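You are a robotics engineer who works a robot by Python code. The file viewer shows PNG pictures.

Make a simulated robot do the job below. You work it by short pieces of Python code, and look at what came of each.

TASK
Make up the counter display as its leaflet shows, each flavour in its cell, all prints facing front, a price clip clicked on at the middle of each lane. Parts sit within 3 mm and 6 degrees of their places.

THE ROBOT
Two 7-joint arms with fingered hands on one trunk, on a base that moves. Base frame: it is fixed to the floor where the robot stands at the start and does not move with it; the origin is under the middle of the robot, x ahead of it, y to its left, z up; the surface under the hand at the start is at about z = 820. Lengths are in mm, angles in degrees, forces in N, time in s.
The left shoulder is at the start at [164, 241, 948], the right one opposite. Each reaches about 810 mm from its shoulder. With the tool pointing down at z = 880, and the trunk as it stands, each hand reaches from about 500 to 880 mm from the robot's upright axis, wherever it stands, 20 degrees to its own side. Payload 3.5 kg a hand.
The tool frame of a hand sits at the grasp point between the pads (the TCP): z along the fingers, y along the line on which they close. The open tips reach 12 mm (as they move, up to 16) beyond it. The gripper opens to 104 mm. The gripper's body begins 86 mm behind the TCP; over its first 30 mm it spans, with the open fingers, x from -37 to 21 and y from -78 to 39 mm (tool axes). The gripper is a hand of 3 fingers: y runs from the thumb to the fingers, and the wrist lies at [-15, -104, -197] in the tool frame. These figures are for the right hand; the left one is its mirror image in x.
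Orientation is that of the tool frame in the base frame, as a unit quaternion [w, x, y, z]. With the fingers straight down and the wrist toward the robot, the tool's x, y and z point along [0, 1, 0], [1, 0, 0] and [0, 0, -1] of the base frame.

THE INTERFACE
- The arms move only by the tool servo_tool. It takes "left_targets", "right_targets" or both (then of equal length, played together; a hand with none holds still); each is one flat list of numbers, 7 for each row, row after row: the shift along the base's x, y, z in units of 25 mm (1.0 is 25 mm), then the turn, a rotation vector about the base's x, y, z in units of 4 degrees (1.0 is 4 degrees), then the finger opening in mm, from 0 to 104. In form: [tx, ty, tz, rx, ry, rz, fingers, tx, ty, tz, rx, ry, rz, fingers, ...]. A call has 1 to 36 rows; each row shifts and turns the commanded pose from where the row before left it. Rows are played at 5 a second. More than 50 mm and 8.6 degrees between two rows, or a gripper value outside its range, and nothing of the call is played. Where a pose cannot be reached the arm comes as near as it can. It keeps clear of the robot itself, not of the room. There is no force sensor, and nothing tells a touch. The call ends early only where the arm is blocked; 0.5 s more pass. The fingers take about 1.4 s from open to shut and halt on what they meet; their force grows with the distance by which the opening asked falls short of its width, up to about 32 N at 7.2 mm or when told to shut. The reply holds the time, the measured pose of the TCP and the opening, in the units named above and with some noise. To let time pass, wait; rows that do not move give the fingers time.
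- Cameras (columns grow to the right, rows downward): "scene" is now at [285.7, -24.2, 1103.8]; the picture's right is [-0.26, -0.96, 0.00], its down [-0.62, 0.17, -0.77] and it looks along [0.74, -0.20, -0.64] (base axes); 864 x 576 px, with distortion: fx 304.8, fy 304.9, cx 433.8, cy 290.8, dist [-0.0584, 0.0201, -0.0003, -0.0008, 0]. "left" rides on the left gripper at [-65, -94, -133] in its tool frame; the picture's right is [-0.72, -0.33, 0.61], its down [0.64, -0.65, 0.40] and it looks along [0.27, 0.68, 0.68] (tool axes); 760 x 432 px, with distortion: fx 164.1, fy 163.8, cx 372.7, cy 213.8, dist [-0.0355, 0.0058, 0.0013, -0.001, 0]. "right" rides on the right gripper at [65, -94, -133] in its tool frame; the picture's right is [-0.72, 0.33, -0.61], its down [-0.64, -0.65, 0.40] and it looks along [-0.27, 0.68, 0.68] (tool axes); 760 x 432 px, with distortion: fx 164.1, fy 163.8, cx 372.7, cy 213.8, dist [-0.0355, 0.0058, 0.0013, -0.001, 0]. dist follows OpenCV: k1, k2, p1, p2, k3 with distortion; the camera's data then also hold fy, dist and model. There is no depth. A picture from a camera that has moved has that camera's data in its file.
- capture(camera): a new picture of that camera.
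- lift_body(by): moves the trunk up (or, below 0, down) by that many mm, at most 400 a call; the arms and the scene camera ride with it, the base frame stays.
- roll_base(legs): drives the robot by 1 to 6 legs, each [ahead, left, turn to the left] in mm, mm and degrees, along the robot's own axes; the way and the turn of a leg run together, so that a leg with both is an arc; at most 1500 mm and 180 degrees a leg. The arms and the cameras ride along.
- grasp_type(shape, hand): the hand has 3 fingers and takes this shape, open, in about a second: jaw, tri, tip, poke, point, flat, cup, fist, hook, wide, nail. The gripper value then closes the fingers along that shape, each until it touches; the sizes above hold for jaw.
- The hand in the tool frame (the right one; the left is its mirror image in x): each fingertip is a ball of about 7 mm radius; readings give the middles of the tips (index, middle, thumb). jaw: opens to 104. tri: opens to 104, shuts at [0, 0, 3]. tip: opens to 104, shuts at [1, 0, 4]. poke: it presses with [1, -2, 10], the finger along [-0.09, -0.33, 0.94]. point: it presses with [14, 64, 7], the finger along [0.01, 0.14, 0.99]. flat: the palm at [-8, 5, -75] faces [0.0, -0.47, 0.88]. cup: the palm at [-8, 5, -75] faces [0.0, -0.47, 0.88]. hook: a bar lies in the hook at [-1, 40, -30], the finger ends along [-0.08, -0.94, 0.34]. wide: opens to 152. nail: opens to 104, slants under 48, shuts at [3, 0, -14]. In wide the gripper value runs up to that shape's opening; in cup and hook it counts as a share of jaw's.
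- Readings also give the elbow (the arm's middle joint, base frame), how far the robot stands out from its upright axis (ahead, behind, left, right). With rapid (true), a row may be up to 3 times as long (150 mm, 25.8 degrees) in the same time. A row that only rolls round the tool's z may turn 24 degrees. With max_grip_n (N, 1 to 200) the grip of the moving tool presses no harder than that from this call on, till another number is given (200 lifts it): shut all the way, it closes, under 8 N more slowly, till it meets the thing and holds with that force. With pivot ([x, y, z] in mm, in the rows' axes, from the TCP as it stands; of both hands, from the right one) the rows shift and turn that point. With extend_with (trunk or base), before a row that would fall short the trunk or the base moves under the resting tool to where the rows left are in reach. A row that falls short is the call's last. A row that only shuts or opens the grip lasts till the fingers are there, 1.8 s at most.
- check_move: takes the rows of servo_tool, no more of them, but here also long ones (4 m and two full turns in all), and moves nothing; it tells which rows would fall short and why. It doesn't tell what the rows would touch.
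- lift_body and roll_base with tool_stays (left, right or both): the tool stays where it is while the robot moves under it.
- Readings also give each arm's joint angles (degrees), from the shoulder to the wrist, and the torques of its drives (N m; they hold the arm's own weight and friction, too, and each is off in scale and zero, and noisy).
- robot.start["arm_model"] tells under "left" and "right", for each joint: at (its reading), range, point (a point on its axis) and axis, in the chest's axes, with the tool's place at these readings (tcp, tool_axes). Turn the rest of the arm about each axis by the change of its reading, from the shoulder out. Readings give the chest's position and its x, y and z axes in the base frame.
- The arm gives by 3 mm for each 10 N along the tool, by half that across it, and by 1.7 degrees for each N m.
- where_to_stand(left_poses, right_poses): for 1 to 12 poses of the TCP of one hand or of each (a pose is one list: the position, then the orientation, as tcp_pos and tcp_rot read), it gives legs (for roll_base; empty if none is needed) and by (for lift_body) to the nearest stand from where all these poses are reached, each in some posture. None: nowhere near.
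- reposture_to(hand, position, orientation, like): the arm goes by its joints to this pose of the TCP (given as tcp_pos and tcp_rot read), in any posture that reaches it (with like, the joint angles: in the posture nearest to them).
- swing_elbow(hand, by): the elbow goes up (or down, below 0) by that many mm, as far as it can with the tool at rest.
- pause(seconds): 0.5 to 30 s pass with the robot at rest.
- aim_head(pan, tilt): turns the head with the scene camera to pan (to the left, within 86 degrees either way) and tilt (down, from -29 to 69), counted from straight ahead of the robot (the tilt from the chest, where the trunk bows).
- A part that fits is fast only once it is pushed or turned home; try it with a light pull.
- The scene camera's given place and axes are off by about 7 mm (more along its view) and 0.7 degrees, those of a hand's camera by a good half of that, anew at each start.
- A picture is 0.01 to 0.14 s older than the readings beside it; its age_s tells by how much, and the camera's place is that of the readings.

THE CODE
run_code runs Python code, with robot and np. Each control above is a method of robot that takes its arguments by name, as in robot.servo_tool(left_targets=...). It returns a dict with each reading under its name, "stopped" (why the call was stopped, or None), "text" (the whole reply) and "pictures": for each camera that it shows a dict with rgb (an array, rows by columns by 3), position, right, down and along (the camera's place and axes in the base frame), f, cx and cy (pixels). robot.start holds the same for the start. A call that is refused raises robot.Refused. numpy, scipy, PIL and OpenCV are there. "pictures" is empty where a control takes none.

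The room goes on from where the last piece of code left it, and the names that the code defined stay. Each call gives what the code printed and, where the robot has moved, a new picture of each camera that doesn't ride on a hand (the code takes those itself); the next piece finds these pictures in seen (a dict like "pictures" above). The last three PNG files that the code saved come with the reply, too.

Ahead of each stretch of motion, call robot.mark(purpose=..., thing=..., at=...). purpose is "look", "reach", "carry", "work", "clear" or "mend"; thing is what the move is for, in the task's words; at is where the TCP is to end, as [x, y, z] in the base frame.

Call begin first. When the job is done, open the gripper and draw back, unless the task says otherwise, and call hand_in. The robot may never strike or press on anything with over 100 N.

Request:
begin()

```text
The code runs in /workdir/runs/start0.
clock: 0.0
left_tcp_pos: [537.0, 112.7, 1161.7]
left_tcp_rot: [0.0, 0.707, 0.707, 0.0]
left_gripper_width: 103.6
left_shape: jaw
left_fingertips: [[-6.3, 57.7, 2.8], [10.9, 58.8, 4.0], [-0.2, -58.7, 2.4]]
left_joint angles: [158.6, 19.2, -68.4, 71.9, 89.6, -115.2, 54.0]
left_joint torques: [9.75, 0.49, 3.42, -1.19, -0.48, 0.45, 0.18]
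left_elbow: [363.5, 314.7, 1162.3]
right_tcp_pos: [443.6, -355.8, 1085.0]
right_tcp_rot: [0.0, 0.707, 0.707, 0.0]
right_gripper_width: 103.4
right_shape: jaw
right_fingertips: [[6.1, 58.8, 3.0], [-11.2, 58.4, 4.3], [-0.8, -59.2, 1.5]]
right_joint angles: [164.1, 68.2, -74.6, 105.0, 102.9, -115.2, 40.4]
right_joint torques: [5.59, -6.44, 3.22, -1.9, -0.36, 0.46, 0.07]
right_elbow: [246.9, -510.0, 1058.9]
trunk travel left (down, up): [-50.0, 704.0]
robot x, y, heading: [-0.8, 1.9, -0.0]
stands out: [612.0, 240.0, 390.0, 578.0]
chest position: [146.7, 0.5, 955.9]
chest axes: [[0.9141, 0.0, -0.4054], [0.0, 1.0, 0.0], [0.4054, 0.0, 0.9141]]
head pan, tilt: [-15.3, 40.0]
at 0 s; pictures: scene
```

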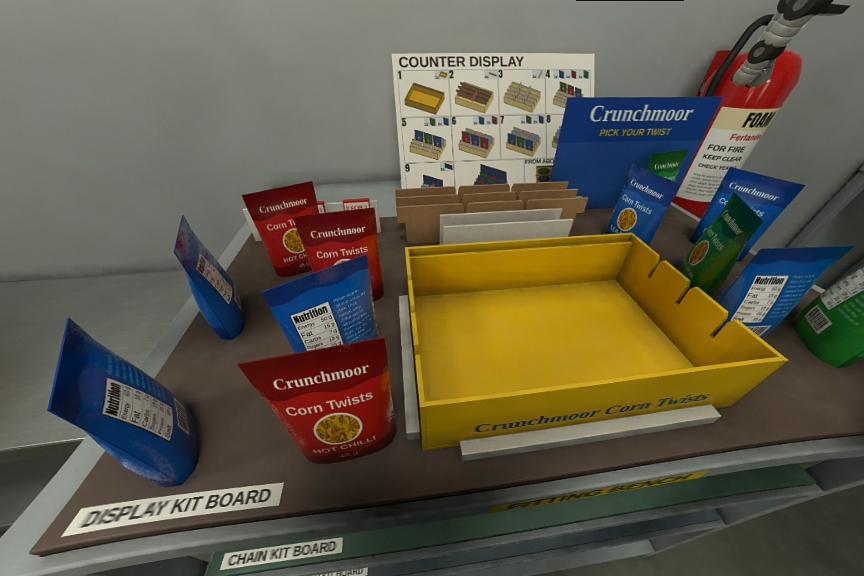

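```python
from PIL import Image
import cv2
print(robot.start.keys())
print(robot.start['arm_model'])
pics={}
for c in ['scene','left','right']:
    r=robot.capture(camera=c)
    p=r['pictures'][c]
    pics[c]=p
    print(c,{k:v for k,v in p.items() if k!='rgb'})
    im=Image.fromarray(p['rgb'])
    if c=='scene':
        im.crop((380,40,730,250)).resize((1750,1050),Image.LANCZOS).save('scene0.png')
    else:
        im.resize((1520,864),Image.LANCZOS).save(c+'0.png')
```

```text
dict_keys(['stopped', 'text', 'clock', 'left_tcp_pos', 'left_tcp_rot', 'left_gripper_width', 'left_shape', 'left_fingertips', 'left_joint angles', 'left_joint torques', 'left_elbow', 'right_tcp_pos', 'right_tcp_rot', 'right_gripper_width', 'right_shape', 'right_fingertips', 'right_joint angles', 'right_joint torques', 'right_elbow', 'trunk travel left (down, up)', 'robot x, y, heading', 'stands out', 'chest position', 'chest axes', 'head pan, tilt', 'pictures', 'arm_model'])
{'left': {'at': [158.55, 19.18, -68.38, 71.91, 89.56, -115.17, 54.02], 'range': [[-66.0, 170.0], [-23.0, 147.0], [-147.0, 147.0], [2.0, 144.0], [-164.0, 164.0], [-115.0, 115.0], [-172.0, 172.0]], 'point': [[20.0, 173.5, 0.0], [20.0, 240.5, 0.0], [51.2, 270.2, 79.5], [117.5, 314.4, 277.2], [119.0, 265.9, 357.2], [97.6, 127.2, 484.3], [145.7, 127.3, 457.6]], 'axis': [[0.0, -1.0, 0.0], [-0.9308, 0.0, 0.3656], [-0.3453, -0.3285, -0.8791], [0.9095, -0.3481, -0.2272], [0.1127, 0.7326, -0.6712], [-0.3931, -0.5876, -0.7073], [-0.8739, -0.0006, 0.4862]], 'slides': [False, False, False, False, False, False, False], 'tcp': [273.1, 112.2, 346.3], 'tool_axes': [[-0.0006, 1.0, 0.0002], [0.9142, 0.0005, 0.4053], [0.4053, 0.0004, -0.9142]]}, 'right': {'at': [164.08, 68.15, -74.57, 105.01, 102.86, -115.17, 40.38], 'range': [[-66.0, 170.0], [-23.0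, 147.0], [-147.0, 147.0], [2.0, 144.0], [-164.0, 164.0], [-115.0, 115.0], [-172.0, 172.0]], 'point': [[20.0, -173.5, 0.0], [20.0, -240.5, 0.0], [29.2, -324.5, 32.4], [50.5, -510.2, 134.7], [50.0, -481.0, 223.7], [43.1, -369.9, 376.8], [91.1, -369.9, 350.1]], 'axis': [[0.0, -1.0, 0.0], [0.9617, 0.0, -0.2742], [0.1021, -0.9282, 0.3579], [-0.9947, -0.099, 0.0269], [-0.0365, 0.5868, 0.8089], [0.3148, -0.7615, 0.5666], [0.874, -0.0003, -0.486]], 'slides': [False, False, False, False, False, False, False], 'tcp': [218.5, -354.9, 238.9], 'tool_axes': [[0.0, 1.0, -0.0006], [0.9141, 0.0002, 0.4055], [0.4055, -0.0006, -0.9141]]}}
scene {'position': array([ 285.7,  -24.2, 1103.8]), 'right': array([-0.2644, -0.9644,  0.    ]), 'down': array([-0.6197,  0.1699, -0.7662]), 'along': array([ 0.7389, -0.2026, -0.6426]), 'f': 304.8, 'cx': 433.8, 'cy': 290.8, 'fy': 304.9, 'dist': array([-0.0584,  0.0201, -0.0003, -0.0008,  0.    ]), 'model': 'radial', 'age_s': 0.031}
left {'position': array([ 441.5,   48.1, 1293.3]), 'right': array([-0.3269, -0.7184, -0.6141]), 'down': array([-0.6523,  0.6417, -0.4035]), 'along': array([ 0.6839,  0.2687, -0.6783]), 'f': 164.1, 'cx': 372.7, 'cy': 213.8, 'fy': 163.8, 'dist': array([-0.0355,  0.0058,  0.0013, -0.001 ,  0.    ]), 'model': 'radial', 'age_s': 0.036}
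right {'position': array([ 346.9, -289.1, 1218. ]), 'right': array([ 0.3267, -0.7191,  0.6134]), 'down': array([-0.6531, -0.6408, -0.4034]), 'along': array([ 0.6831, -0.2688, -0.679 ]), 'f': 164.1, 'cx': 372.7, 'cy': 213.8, 'fy': 163.8, 'dist': array([-0.0355,  0.0058,  0.0013, -0.001 ,  0.    ]), 'model': 'radial', 'age_s': 0.044}
at 0 s; pictures: scene0.png, left0.png, right0.png
```

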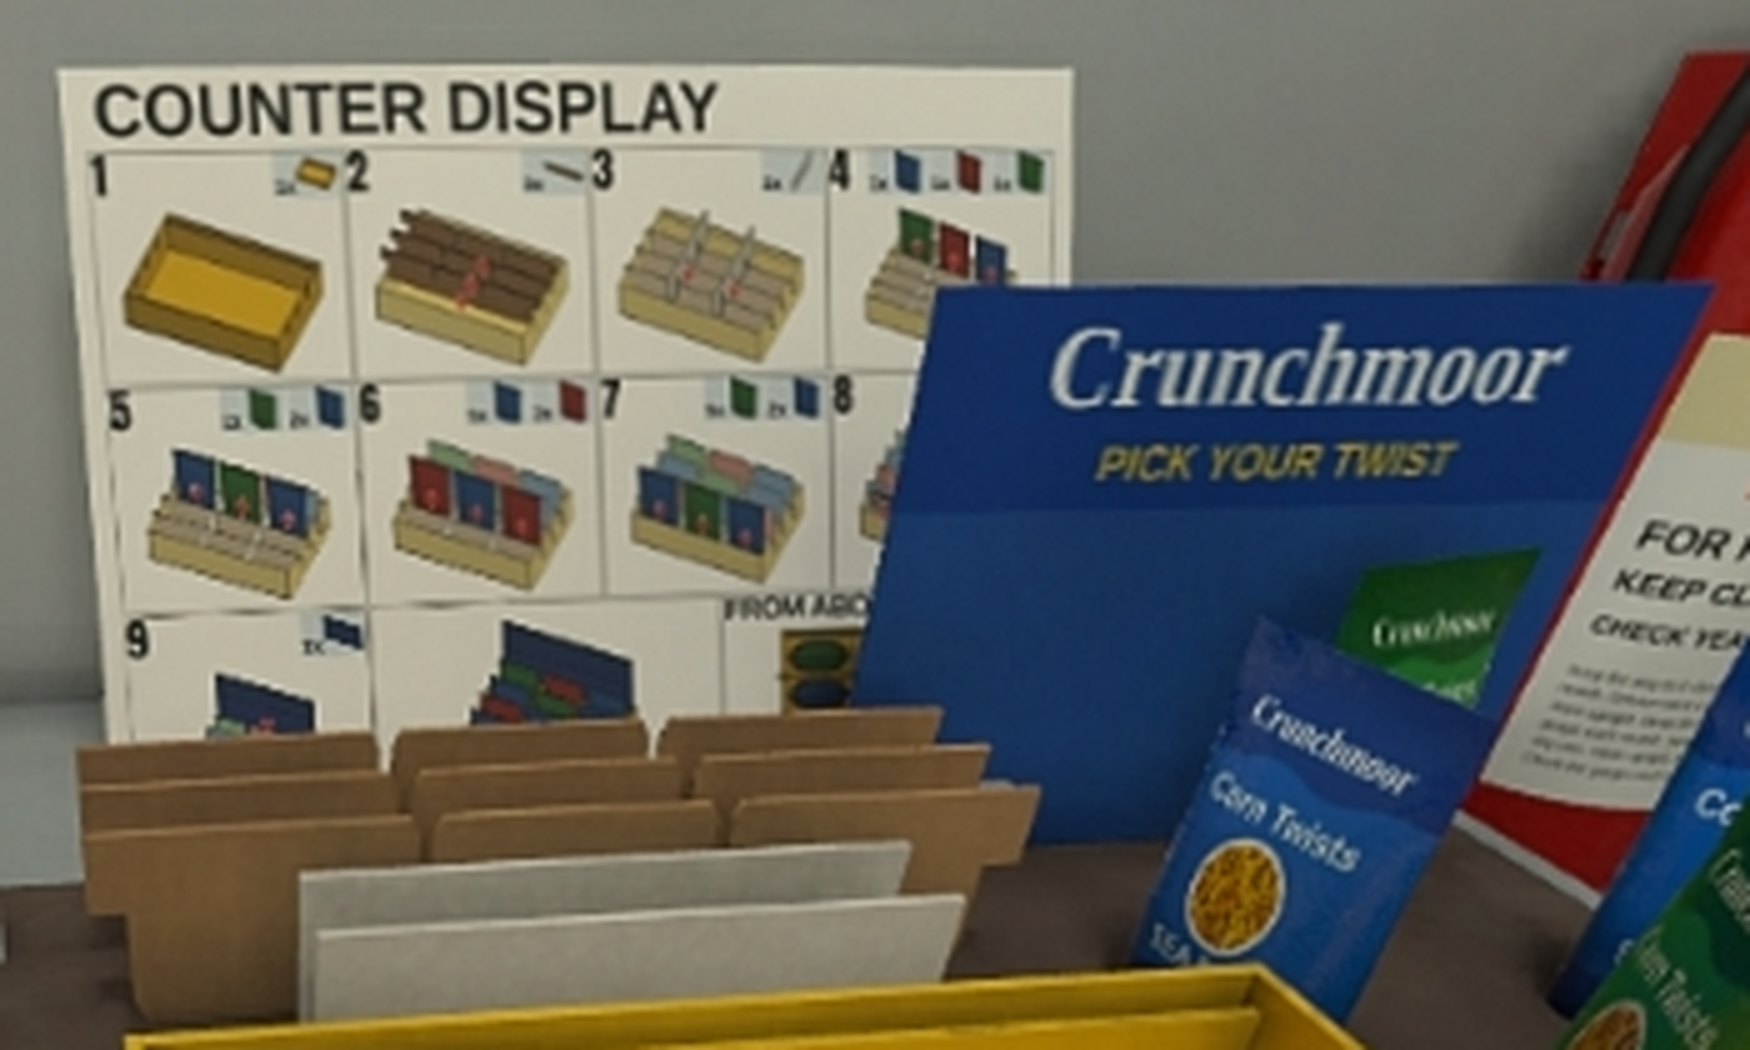

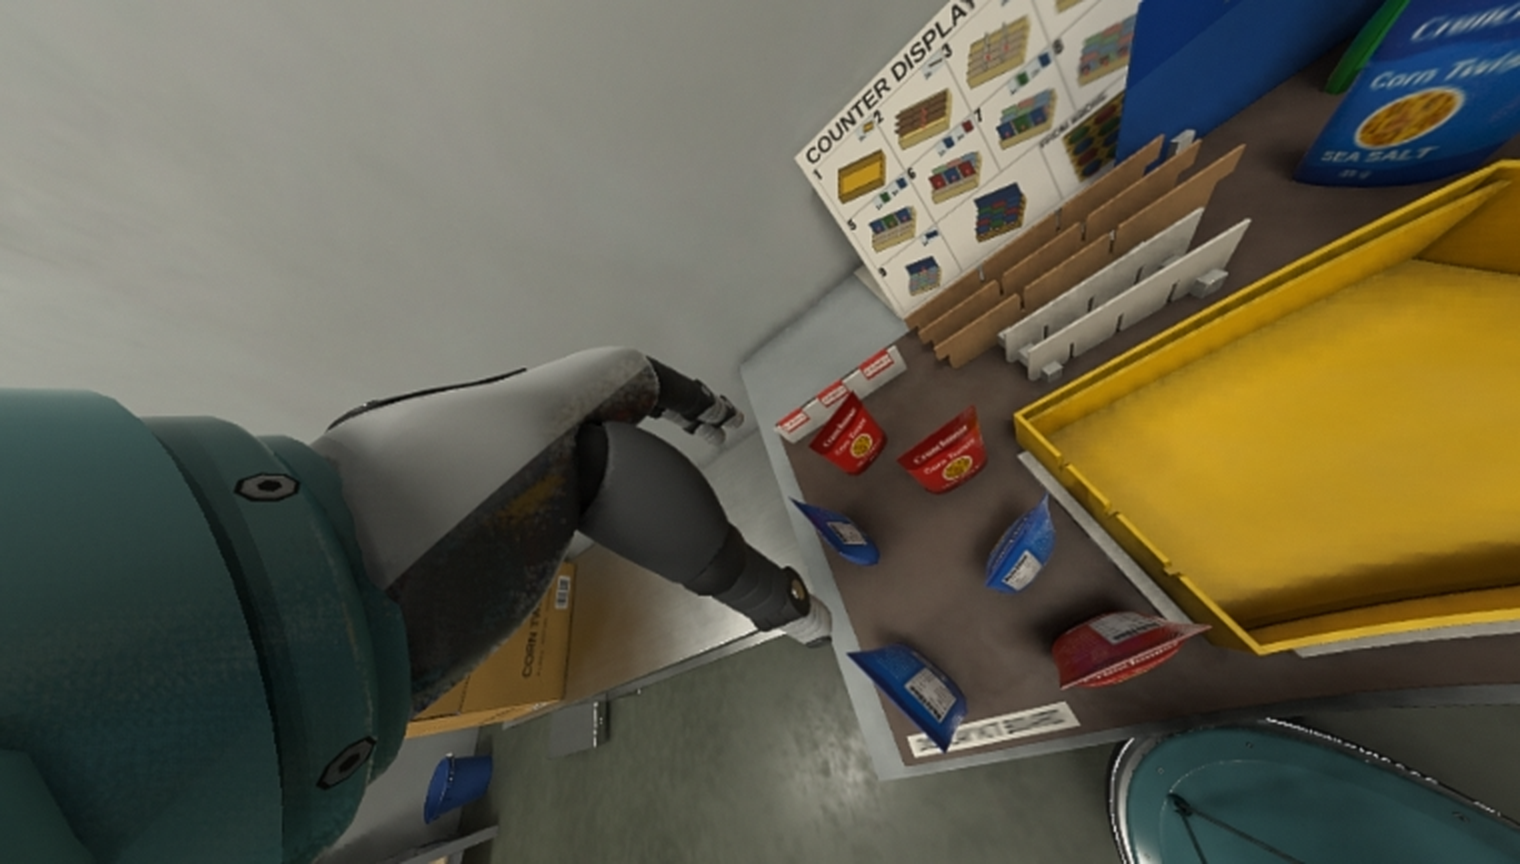

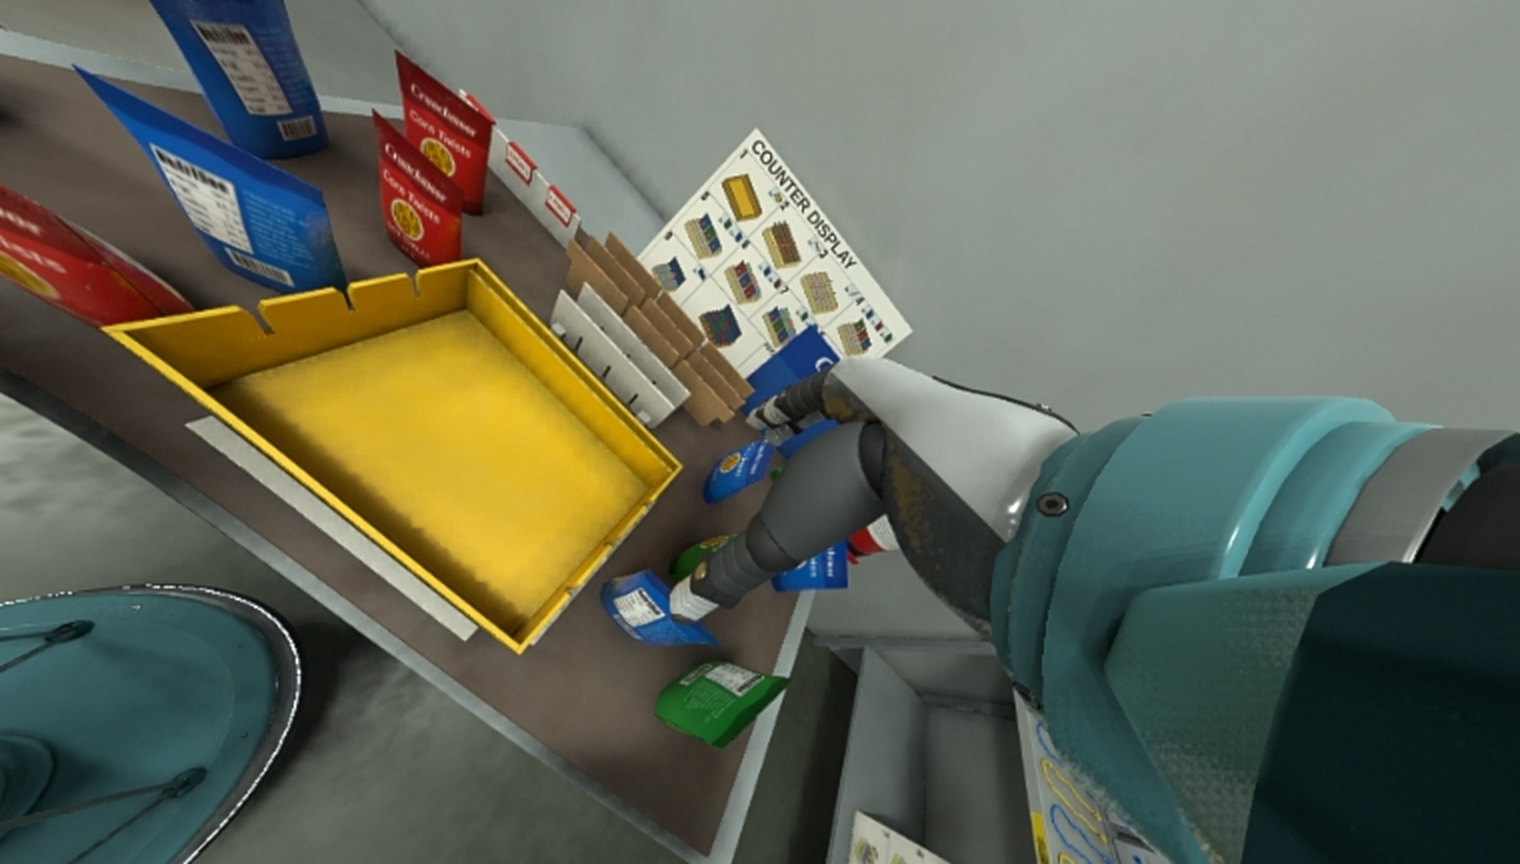

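```python
import pickle, time
from PIL import ImageDraw
from scipy.spatial.transform import Rotation as Rot
from scipy.optimize import least_squares
np.set_printoptions(precision=2,suppress=True,linewidth=160)
def cap(c,n=4):
    acc=[];ps=[]
    for i in range(n):
        r=robot.capture(camera=c); p=r['pictures'][c]
        acc.append(p['rgb'].astype(np.float32)); ps.append(p)
    q=dict(ps[-1]); q['rgb']=np.clip(np.mean(acc,0)+.5,0,255).astype(np.uint8)
    for k in ['position','right','down','along']:
        q[k]=np.mean([p[k] for p in ps],0)
    q['cam']=c; q['read']={k:v for k,v in r.items() if k not in('pictures','text')}
    return q
def Kof(p): return np.array([[p['f'],0,p['cx']],[0,p.get('fy',p['f']),p['cy']],[0,0,1.]])
def Rof(p):
    R=np.array([p['right'],p['down'],p['along']],float)
    u,s,vt=np.linalg.svd(R); return u@vt
def proj(p,X):
    X=np.atleast_2d(np.array(X,float)); c=(X-p['position'])@Rof(p).T
    uv,_=cv2.projectPoints(c.reshape(-1,1,3),np.zeros(3),np.zeros(3),Kof(p),np.array(p['dist'],float))
    return uv.reshape(-1,2)
def ray(p,uv):
    n=cv2.undistortPointsIter(np.array(uv,float).reshape(-1,1,2),Kof(p),np.array(p['dist'],float),None,None,(3,100,1e-10)).reshape(-1,2)
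    d=np.c_[n,np.ones(len(n))]@Rof(p); return d/np.linalg.norm(d,axis=1)[:,None]
def onz(p,uv,z):
    d=ray(p,uv); t=(z-p['position'][2])/d[:,2]; return p['position']+d*t[:,None]
def onplane(p,uv,n,c):
    d=ray(p,uv); n=np.array(n,float); t=(c-p['position']@n)/(d@n); return p['position']+d*t[:,None]
def tri(obs):
    A=np.zeros((3,3));b=np.zeros(3)
    for p,uv in obs:
        d=ray(p,uv)[0]; M=np.eye(3)-np.outer(d,d); A+=M;b+=M@p['position']
    X0=np.linalg.solve(A,b)
    f=lambda X:np.concatenate([proj(p,X)[0]-np.array(uv) for p,uv in obs])
    s=least_squares(f,X0); return s.x,np.round(s.fun,1)
def crop(p,box,name,scale=None,lines=None,pts=None,step=10,gamma=1.0):
    x0,y0,x1,y1=box
    if scale is None: scale=max(1,int(min(1500/(x1-x0),1050/(y1-y0))))
    a=p['rgb']
    if gamma!=1: a=(255*(a/255.)**gamma).astype(np.uint8)
    im=Image.fromarray(a).crop(box).resize(((x1-x0)*scale,(y1-y0)*scale),Image.BICUBIC)
    d=ImageDraw.Draw(im)
    T=lambda u,v:((u-x0+.5)*scale,(v-y0+.5)*scale)
    for u in range((x0//step+1)*step,x1,step):
        X=T(u,0)[0]; d.line([(X,0),(X,8)],fill=(0,255,255)); d.text((X+2,8),str(u),fill=(0,255,255))
    for v in range((y0//step+1)*step,y1,step):
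        Y=T(0,v)[1]; d.line([(0,Y),(8,Y)],fill=(0,255,255)); d.text((10,Y-5),str(v),fill=(0,255,255))
    if lines is not None:
        for L in lines:
            L=np.array(L,float)
            for a_,b_ in zip(L[:-1],L[1:]):
                uv=proj(p,np.linspace(a_,b_,8)); d.line([T(*q) for q in uv],fill=(255,0,255),width=1)
    if pts is not None:
        for q in proj(p,pts):
            X,Y=T(*q); d.ellipse([X-3,Y-3,X+3,Y+3],outline=(0,255,0))
    im.save(name); return scale
P={}
for c in ['scene','left','right']: P[c+'0']=cap(c,8)
print(P['scene0']['read'].keys())
print(crop(P['left0'],(370,0,660,220),'a.png'))
print(crop(P['right0'],(170,20,470,230),'b.png'))
print(crop(P['scene0'],(380,170,810,470),'c.png',step=20))
```

```text
dict_keys(['stopped', 'taken'])
4
5
3
at 0 s; pictures: a.png, b.png, c.png
```

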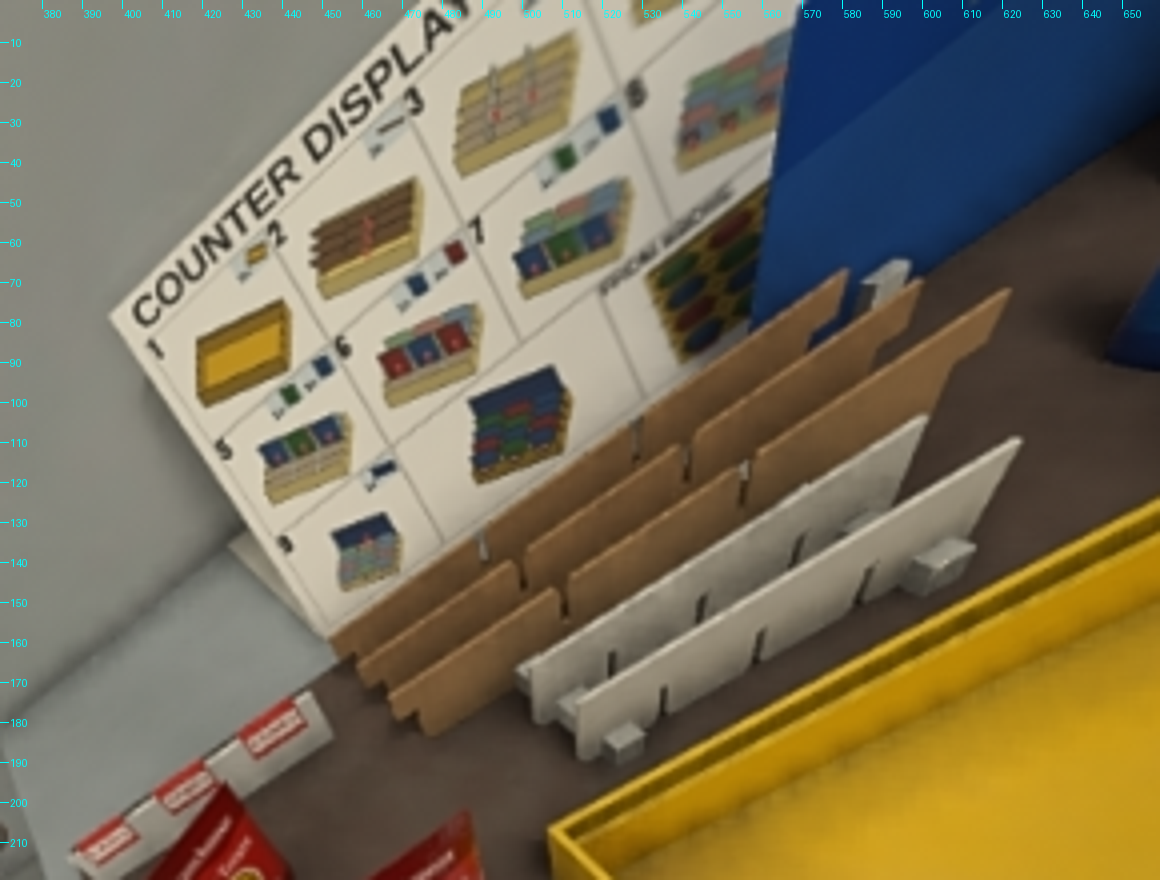

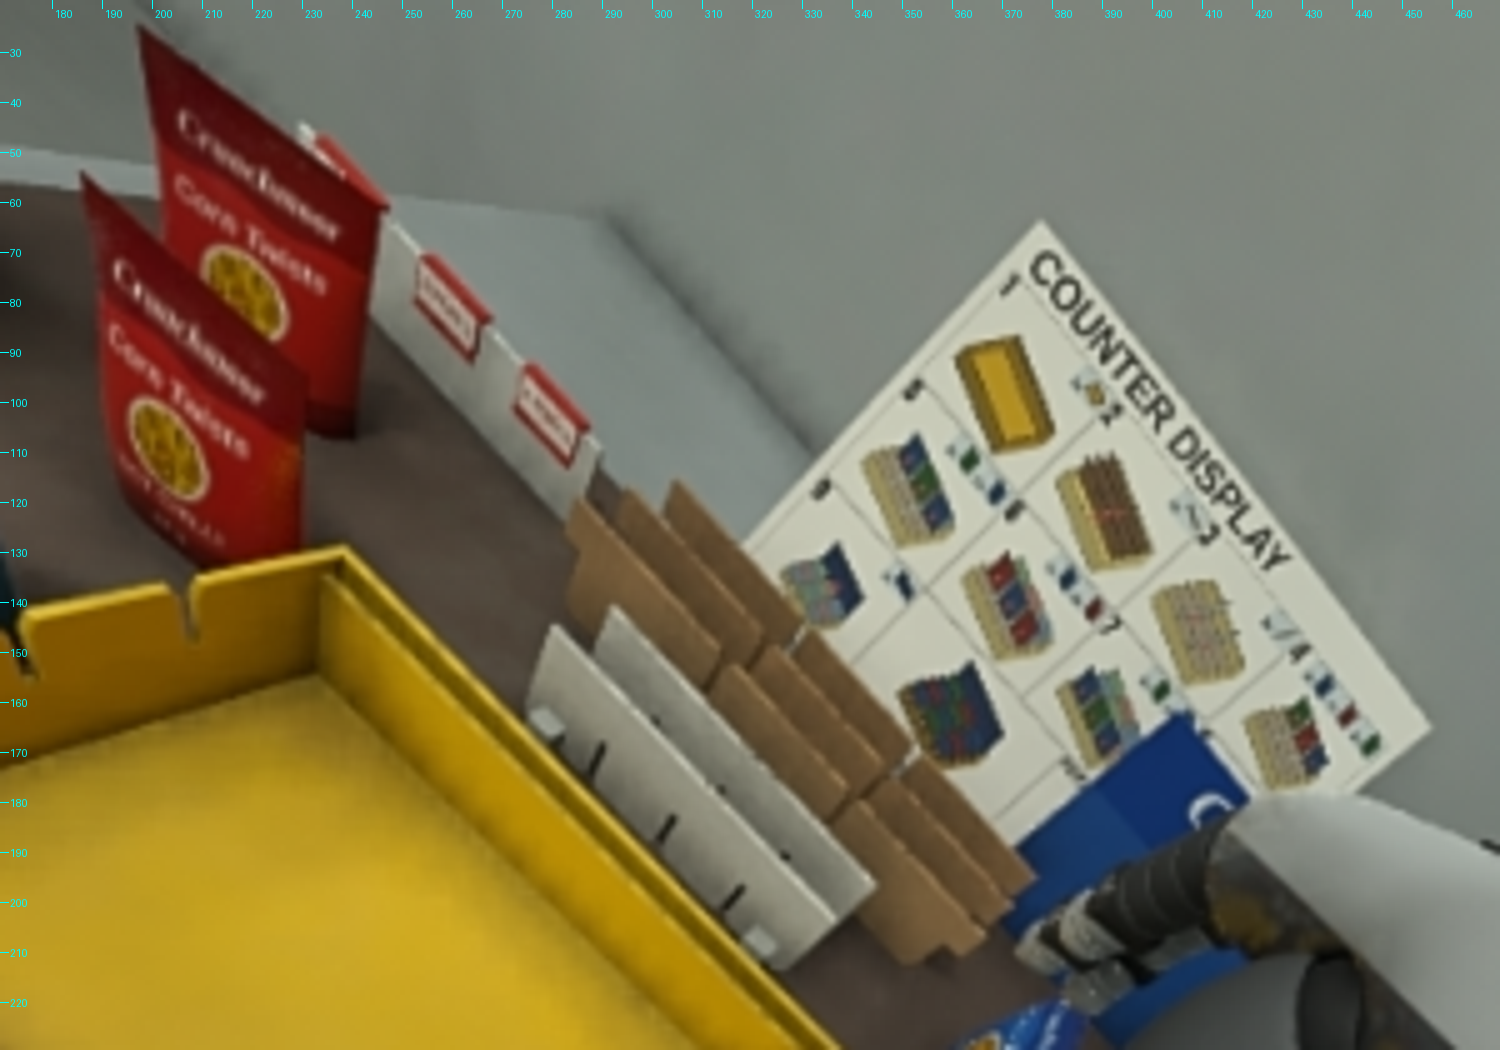

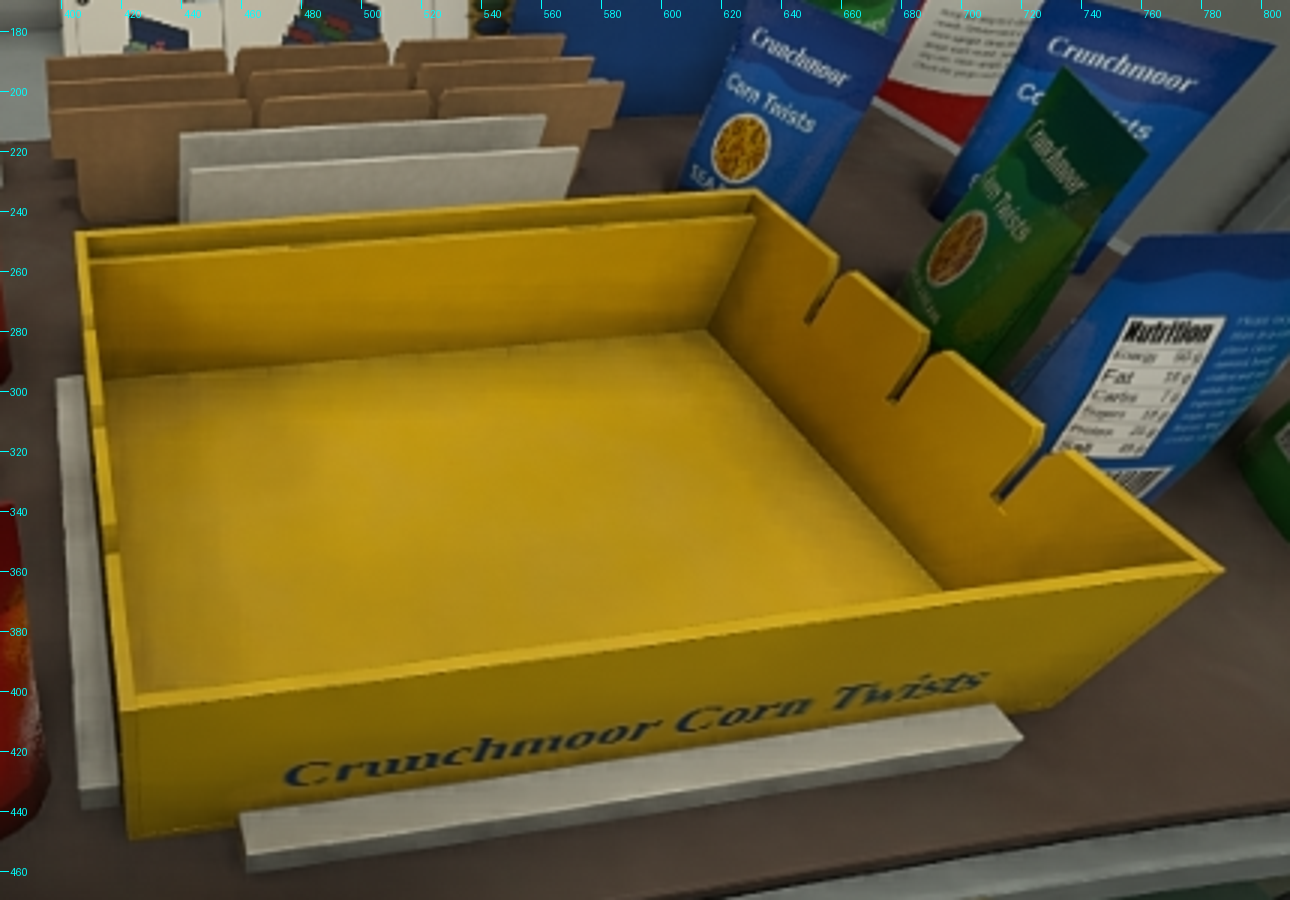

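```python
def multi(items,name,half=16,scale=10,cols=4,pts=None,lines=None,gamma=1.0):
    tiles=[]
    for p,(u,v) in items:
        u=int(round(u));v=int(round(v))
        crop(p,(u-half,v-half,u+half,v+half),'_t.png',scale=scale,step=5 if half<25 else 10,pts=pts,lines=lines,gamma=gamma)
        tiles.append(Image.open('_t.png').copy())
    w=tiles[0].size[0]; rows=(len(tiles)+cols-1)//cols
    im=Image.new('RGB',(cols*(w+4),rows*(w+4)))
    for i,t in enumerate(tiles): im.paste(t,((i%cols)*(w+4),(i//cols)*(w+4)))
    import os; os.remove('_t.png')
    im.save(name)
S,L,Rr=P['scene0'],P['left0'],P['right0']
multi([(S,(404,246)),(S,(631,232)),(S,(787,359)),(S,(419,405)),(L,(507,207)),(L,(744,85)),(S,(731,405)),(L,(629,326)),(Rr,(238,129)),(Rr,(341,233)),(Rr,(260,326)),(Rr,(51,163))],'a.png',scale=11)
```

```text
at 0 s; pictures: a.png
```

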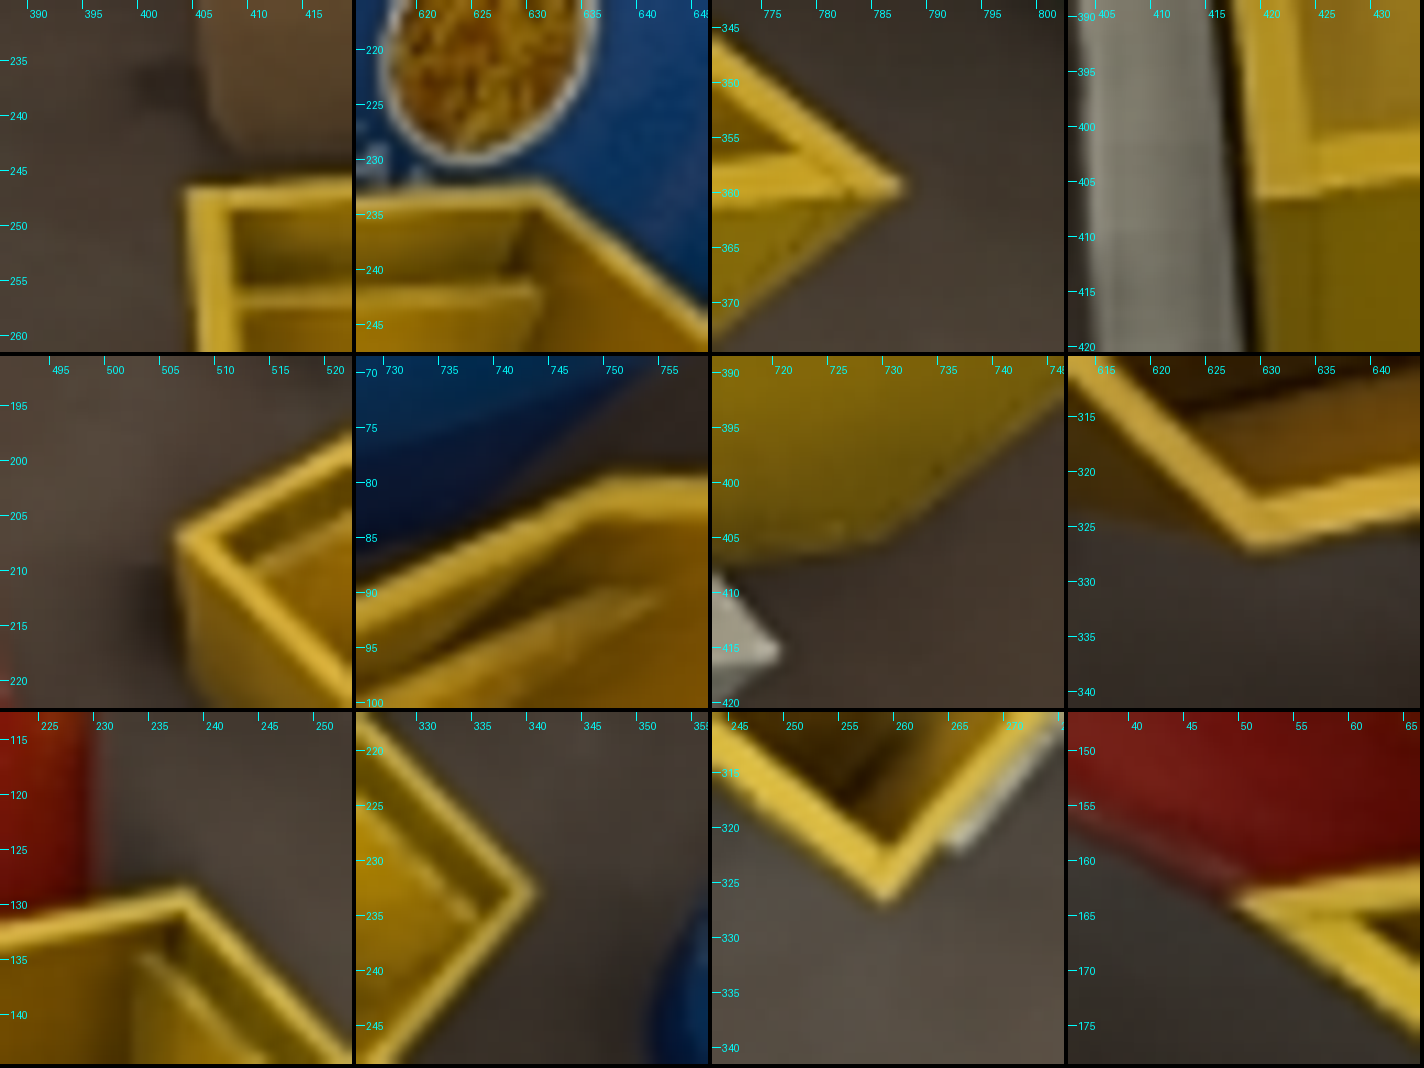

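```python
obs={
'tBL':[(S,(404.3,246.5)),(L,(506.2,206.8)),(Rr,(238.8,128.3))],
'tBR':[(S,(631.8,232.3)),(L,(750,79.3)),(Rr,(341.3,232.8))],
'tFR':[(S,(788.5,359.5)),(Rr,(259.3,327.2))],
'tFL':[(S,(419.5,406.6)),(L,(629,327.3)),(Rr,(49,163.7))],
'lfTL':[(S,(391.3,53.3)),(L,(396.3,78.3)),(Rr,(377.5,63.3))],
'lfTR':[(S,(594.5,53.3)),(Rr,(456,165.3))],
'd1L':[(S,(396,206.5)),(L,(466.5,174)),(Rr,(285.5,118.5))],
'd1R':[(S,(587.7,196.8)),(L,(622,71.5)),(Rr,(366.8,206.5))],
'd2L':[(S,(395.5,197.3)),(L,(458.5,166)),(Rr,(295,117))],
'd2R':[(S,(577.6,188.5)),(L,(599.5,69)),(Rr,(372,200.5))],
'd3L':[(S,(395,189)),(L,(451.5,159)),(Rr,(304.5,115))],
'd3R':[(S,(568,181)),(L,(581,66.5)),(Rr,(376.6,195))],
'w1L':[(S,(442.8,226)),(L,(513,175)),(Rr,(280,144.3))],
'w1R':[(S,(572.5,218.5)),(L,(624.5,109)),(Rr,(336.8,203))],
'w2L':[(S,(439.5,214)),(L,(501,166)),(Rr,(292,140.5))],
'w2R':[(S,(561.6,208)),(L,(601,103.5)),(Rr,(345,196.3))],
'hTL':[(S,(567,97)),(Rr,(406,161))],
'rail R':[(L,(447,172.5)),(Rr,(289.5,108.5))],
'rail L':[(L,(386.5,214)),(Rr,(229.5,44))],
}
for k,o in obs.items(): print(k,*tri(o))
print(onz(S,[(731,405.5),(422,449),(30,553)],820))
```

```text
tBL [588.34 -72.14 913.08] [ 0.6  1.9 -0.  -2.4 -0.3 -2.3]
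tBR [ 540.01 -358.47  920.95] [ 5.  -0.7 -1.1  1.  -0.8 -1.3]
tFR [ 347.35 -334.11  912.69] [ 1.   1.2  0.6 -3. ]
tFL [386.28 -45.76 913.2 ] [  5.5   4.4  -3.2 -10.3  -3.3  -3.7]
lfTL [1000.89 -135.39 1087.25] [-0.8  0.6  1.8  0.9  2.4 -1.3]
lfTR [ 921.52 -530.49 1089.49] [ 0.5  0.8  0.5 -1.5]
d1L [714.3  -82.61 906.58] [-0.2  1.4  0.7 -1.3  0.5 -1.7]
d1R [ 662.23 -383.98  914.32] [ 2.3 -0.4 -0.8  1.4  0.4 -1. ]
d2L [748.31 -87.35 906.62] [-0.4  1.3  1.2 -0.7  1.2 -2. ]
d2R [ 698.34 -390.28  913.07] [ 1.6 -0.2 -0.3  1.4  0.9 -1.1]
d3L [783.24 -92.31 906.79] [-0.5  1.1  1.1 -0.5  1.2 -1.6]
d3R [ 733.16 -395.37  912.84] [ 1.4 -0.1 -0.2  1.5  1.2 -1.2]
w1L [ 634.15 -132.89  908.04] [ 0.5  1.4  0.1 -0.9  0.4 -2.2]
w1R [ 602.54 -313.47  913.66] [ 2.4  0.  -1.1  0.7 -0.3 -1.2]
w2L [ 669.21 -137.98  908.26] [ 0.1  1.4  0.4 -1.   0.5 -2. ]
w2R [ 638.16 -319.46  912.29] [ 1.9  0.2 -0.9  0.6 -0.2 -1.2]
hTL [ 768.88 -378.13 1036.24] [ 0.5  0.8  0.5 -1.4]
rail R [766.77 -55.87 894.07] [ 0.1  0.3  0.3 -0.2]
rail L [805.4  165.15 885.32] [ 0.2  0.5  0.3 -0.2]
[[ 353.47 -360.68  820.  ]
 [ 400.38  -44.65  820.  ]
 [ 405.12  244.33  820.  ]]
at 0 s; pictures: none, as the robot has not moved
```

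```python
AM=robot.start['arm_model']
def rotm(a,th):
    x,y,z=a;c=np.cos(th);s=np.sin(th);C=1-c
    return np.array([[c+x*x*C,x*y*C-z*s,x*z*C+y*s],[y*x*C+z*s,c+y*y*C,y*z*C-x*s],[z*x*C-y*s,z*y*C+x*s,c+z*z*C]])
MD={}
for h in AM:
    m=AM[h]; ax=np.array(m['axis']); ax/=np.linalg.norm(ax,axis=1)[:,None]
    T=np.array(m['tool_axes']).T; u,s,vt=np.linalg.svd(T)
    MD[h]=dict(at=np.array(m['at']),rng=np.array(m['range']),pt=np.array(m['point']),ax=ax,tcp=np.array(m['tcp']),R=u@vt)
def fk(h,q,full=False):
    m=MD[h];R=np.eye(3);t=np.zeros(3);pts=[];axs=[]
    dq=np.radians(np.array(q)-m['at'])
    for i in range(7):
        pts.append(R@m['pt'][i]+t);axs.append(R@m['ax'][i])
        Ri=rotm(m['ax'][i],dq[i]); t=R@(m['pt'][i]-Ri@m['pt'][i])+t; R=R@Ri
    p=R@m['tcp']+t; Rt=R@m['R']
    return (p,Rt,np.array(pts),np.array(axs)) if full else (p,Rt)
def q2R(q): return Rot.from_quat([q[1],q[2],q[3],q[0]]).as_matrix()
def R2q(R):
    q=Rot.from_matrix(R).as_quat(); return [float(q[3]),float(q[0]),float(q[1]),float(q[2])]
R0=np.array([[0,1,0],[1,0,0],[0,0,-1.]])
def Rz(a): return rotm([0,0,1],np.radians(a))
def Ry(a): return rotm([0,1,0],np.radians(a))
def Rx(a): return rotm([1,0,0],np.radians(a))
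for h in MD:
    p,R,pts,axs=fk(h,[0,0,0,0,0,0,0],True); print(h,p,'\n',R,'\n',pts,'\n',axs)
def pose(p,yaw): return list(map(float,p))+R2q(Rz(yaw)@R0)
for nm,ps in {'far':[pose([758,-244,895],-9)],'near':[pose([400,-195,895],-9)],'both':[pose([758,-244,895],-9),pose([400,-195,895],-9)],'both+hi':[pose([758,-244,895],-9),pose([375,-195,895],-9),pose([380,-195,1100],-9),pose([560,-230,1100],-9)],'y90':[pose([470,-200,900],81)],'y180':[pose([470,-200,950],171)],'y-90':[pose([470,-200,900],-99)]}.items():
    r=robot.where_to_stand(right_poses=ps); print(nm,r['text'])
```

```text
left [ -15.16  225.26 -800.49] 
 [[-0.   0.8 -0.6]
 [ 1.   0.  -0. ]
 [-0.  -0.6 -0.8]] 
 [[  20.    173.5     0.  ]
 [  20.    240.5     0.  ]
 [  20.03  240.49  -90.42]
 [  48.74  240.49 -301.63]
 [  20.07  240.41 -390.7 ]
 [  20.15  240.38 -580.04]
 [  20.14  240.46 -635.05]] 
 [[ 0. -1.  0.]
 [ 1.  0.  0.]
 [-0.  0.  1.]
 [ 0. -1.  0.]
 [-0.  0.  1.]
 [ 0. -1.  0.]
 [-0.  0.  1.]]
right [ -15.34 -225.38 -800.39] 
 [[-0.   0.8 -0.6]
 [ 1.   0.  -0. ]
 [-0.  -0.6 -0.8]] 
 [[  20.   -173.5     0.  ]
 [  20.   -240.5     0.  ]
 [  20.05 -240.5   -90.5 ]
 [  48.7  -240.46 -301.65]
 [  19.94 -240.47 -390.79]
 [  19.91 -240.45 -580.08]
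 [  19.92 -240.43 -635.01]] 
 [[ 0. -1.  0.]
 [-1.  0. -0.]
 [ 0. -0. -1.]
 [ 0. -1.  0.]
 [-0. -0. -1.]
 [ 0. -1.  0.]
 [ 0. -0. -1.]]
far legs: [[0.0, 0.0, 15.0]]
by: 0.0
near legs: [[-75.0, 0.0, 0.0]]
by: 0.0
both legs: [[75.0, 150.0, 0.0], [0.0, 0.0, 30.0]]
by: 0.0
both+hi legs: [[75.0, 225.0, 0.0], [0.0, 0.0, 15.0]]
by: 0.0
y90 legs: []
by: 0.0
y180 legs: []
by: 0.0
y-90 legs: []
by: 0.0
at 0 s; pictures: scene
```

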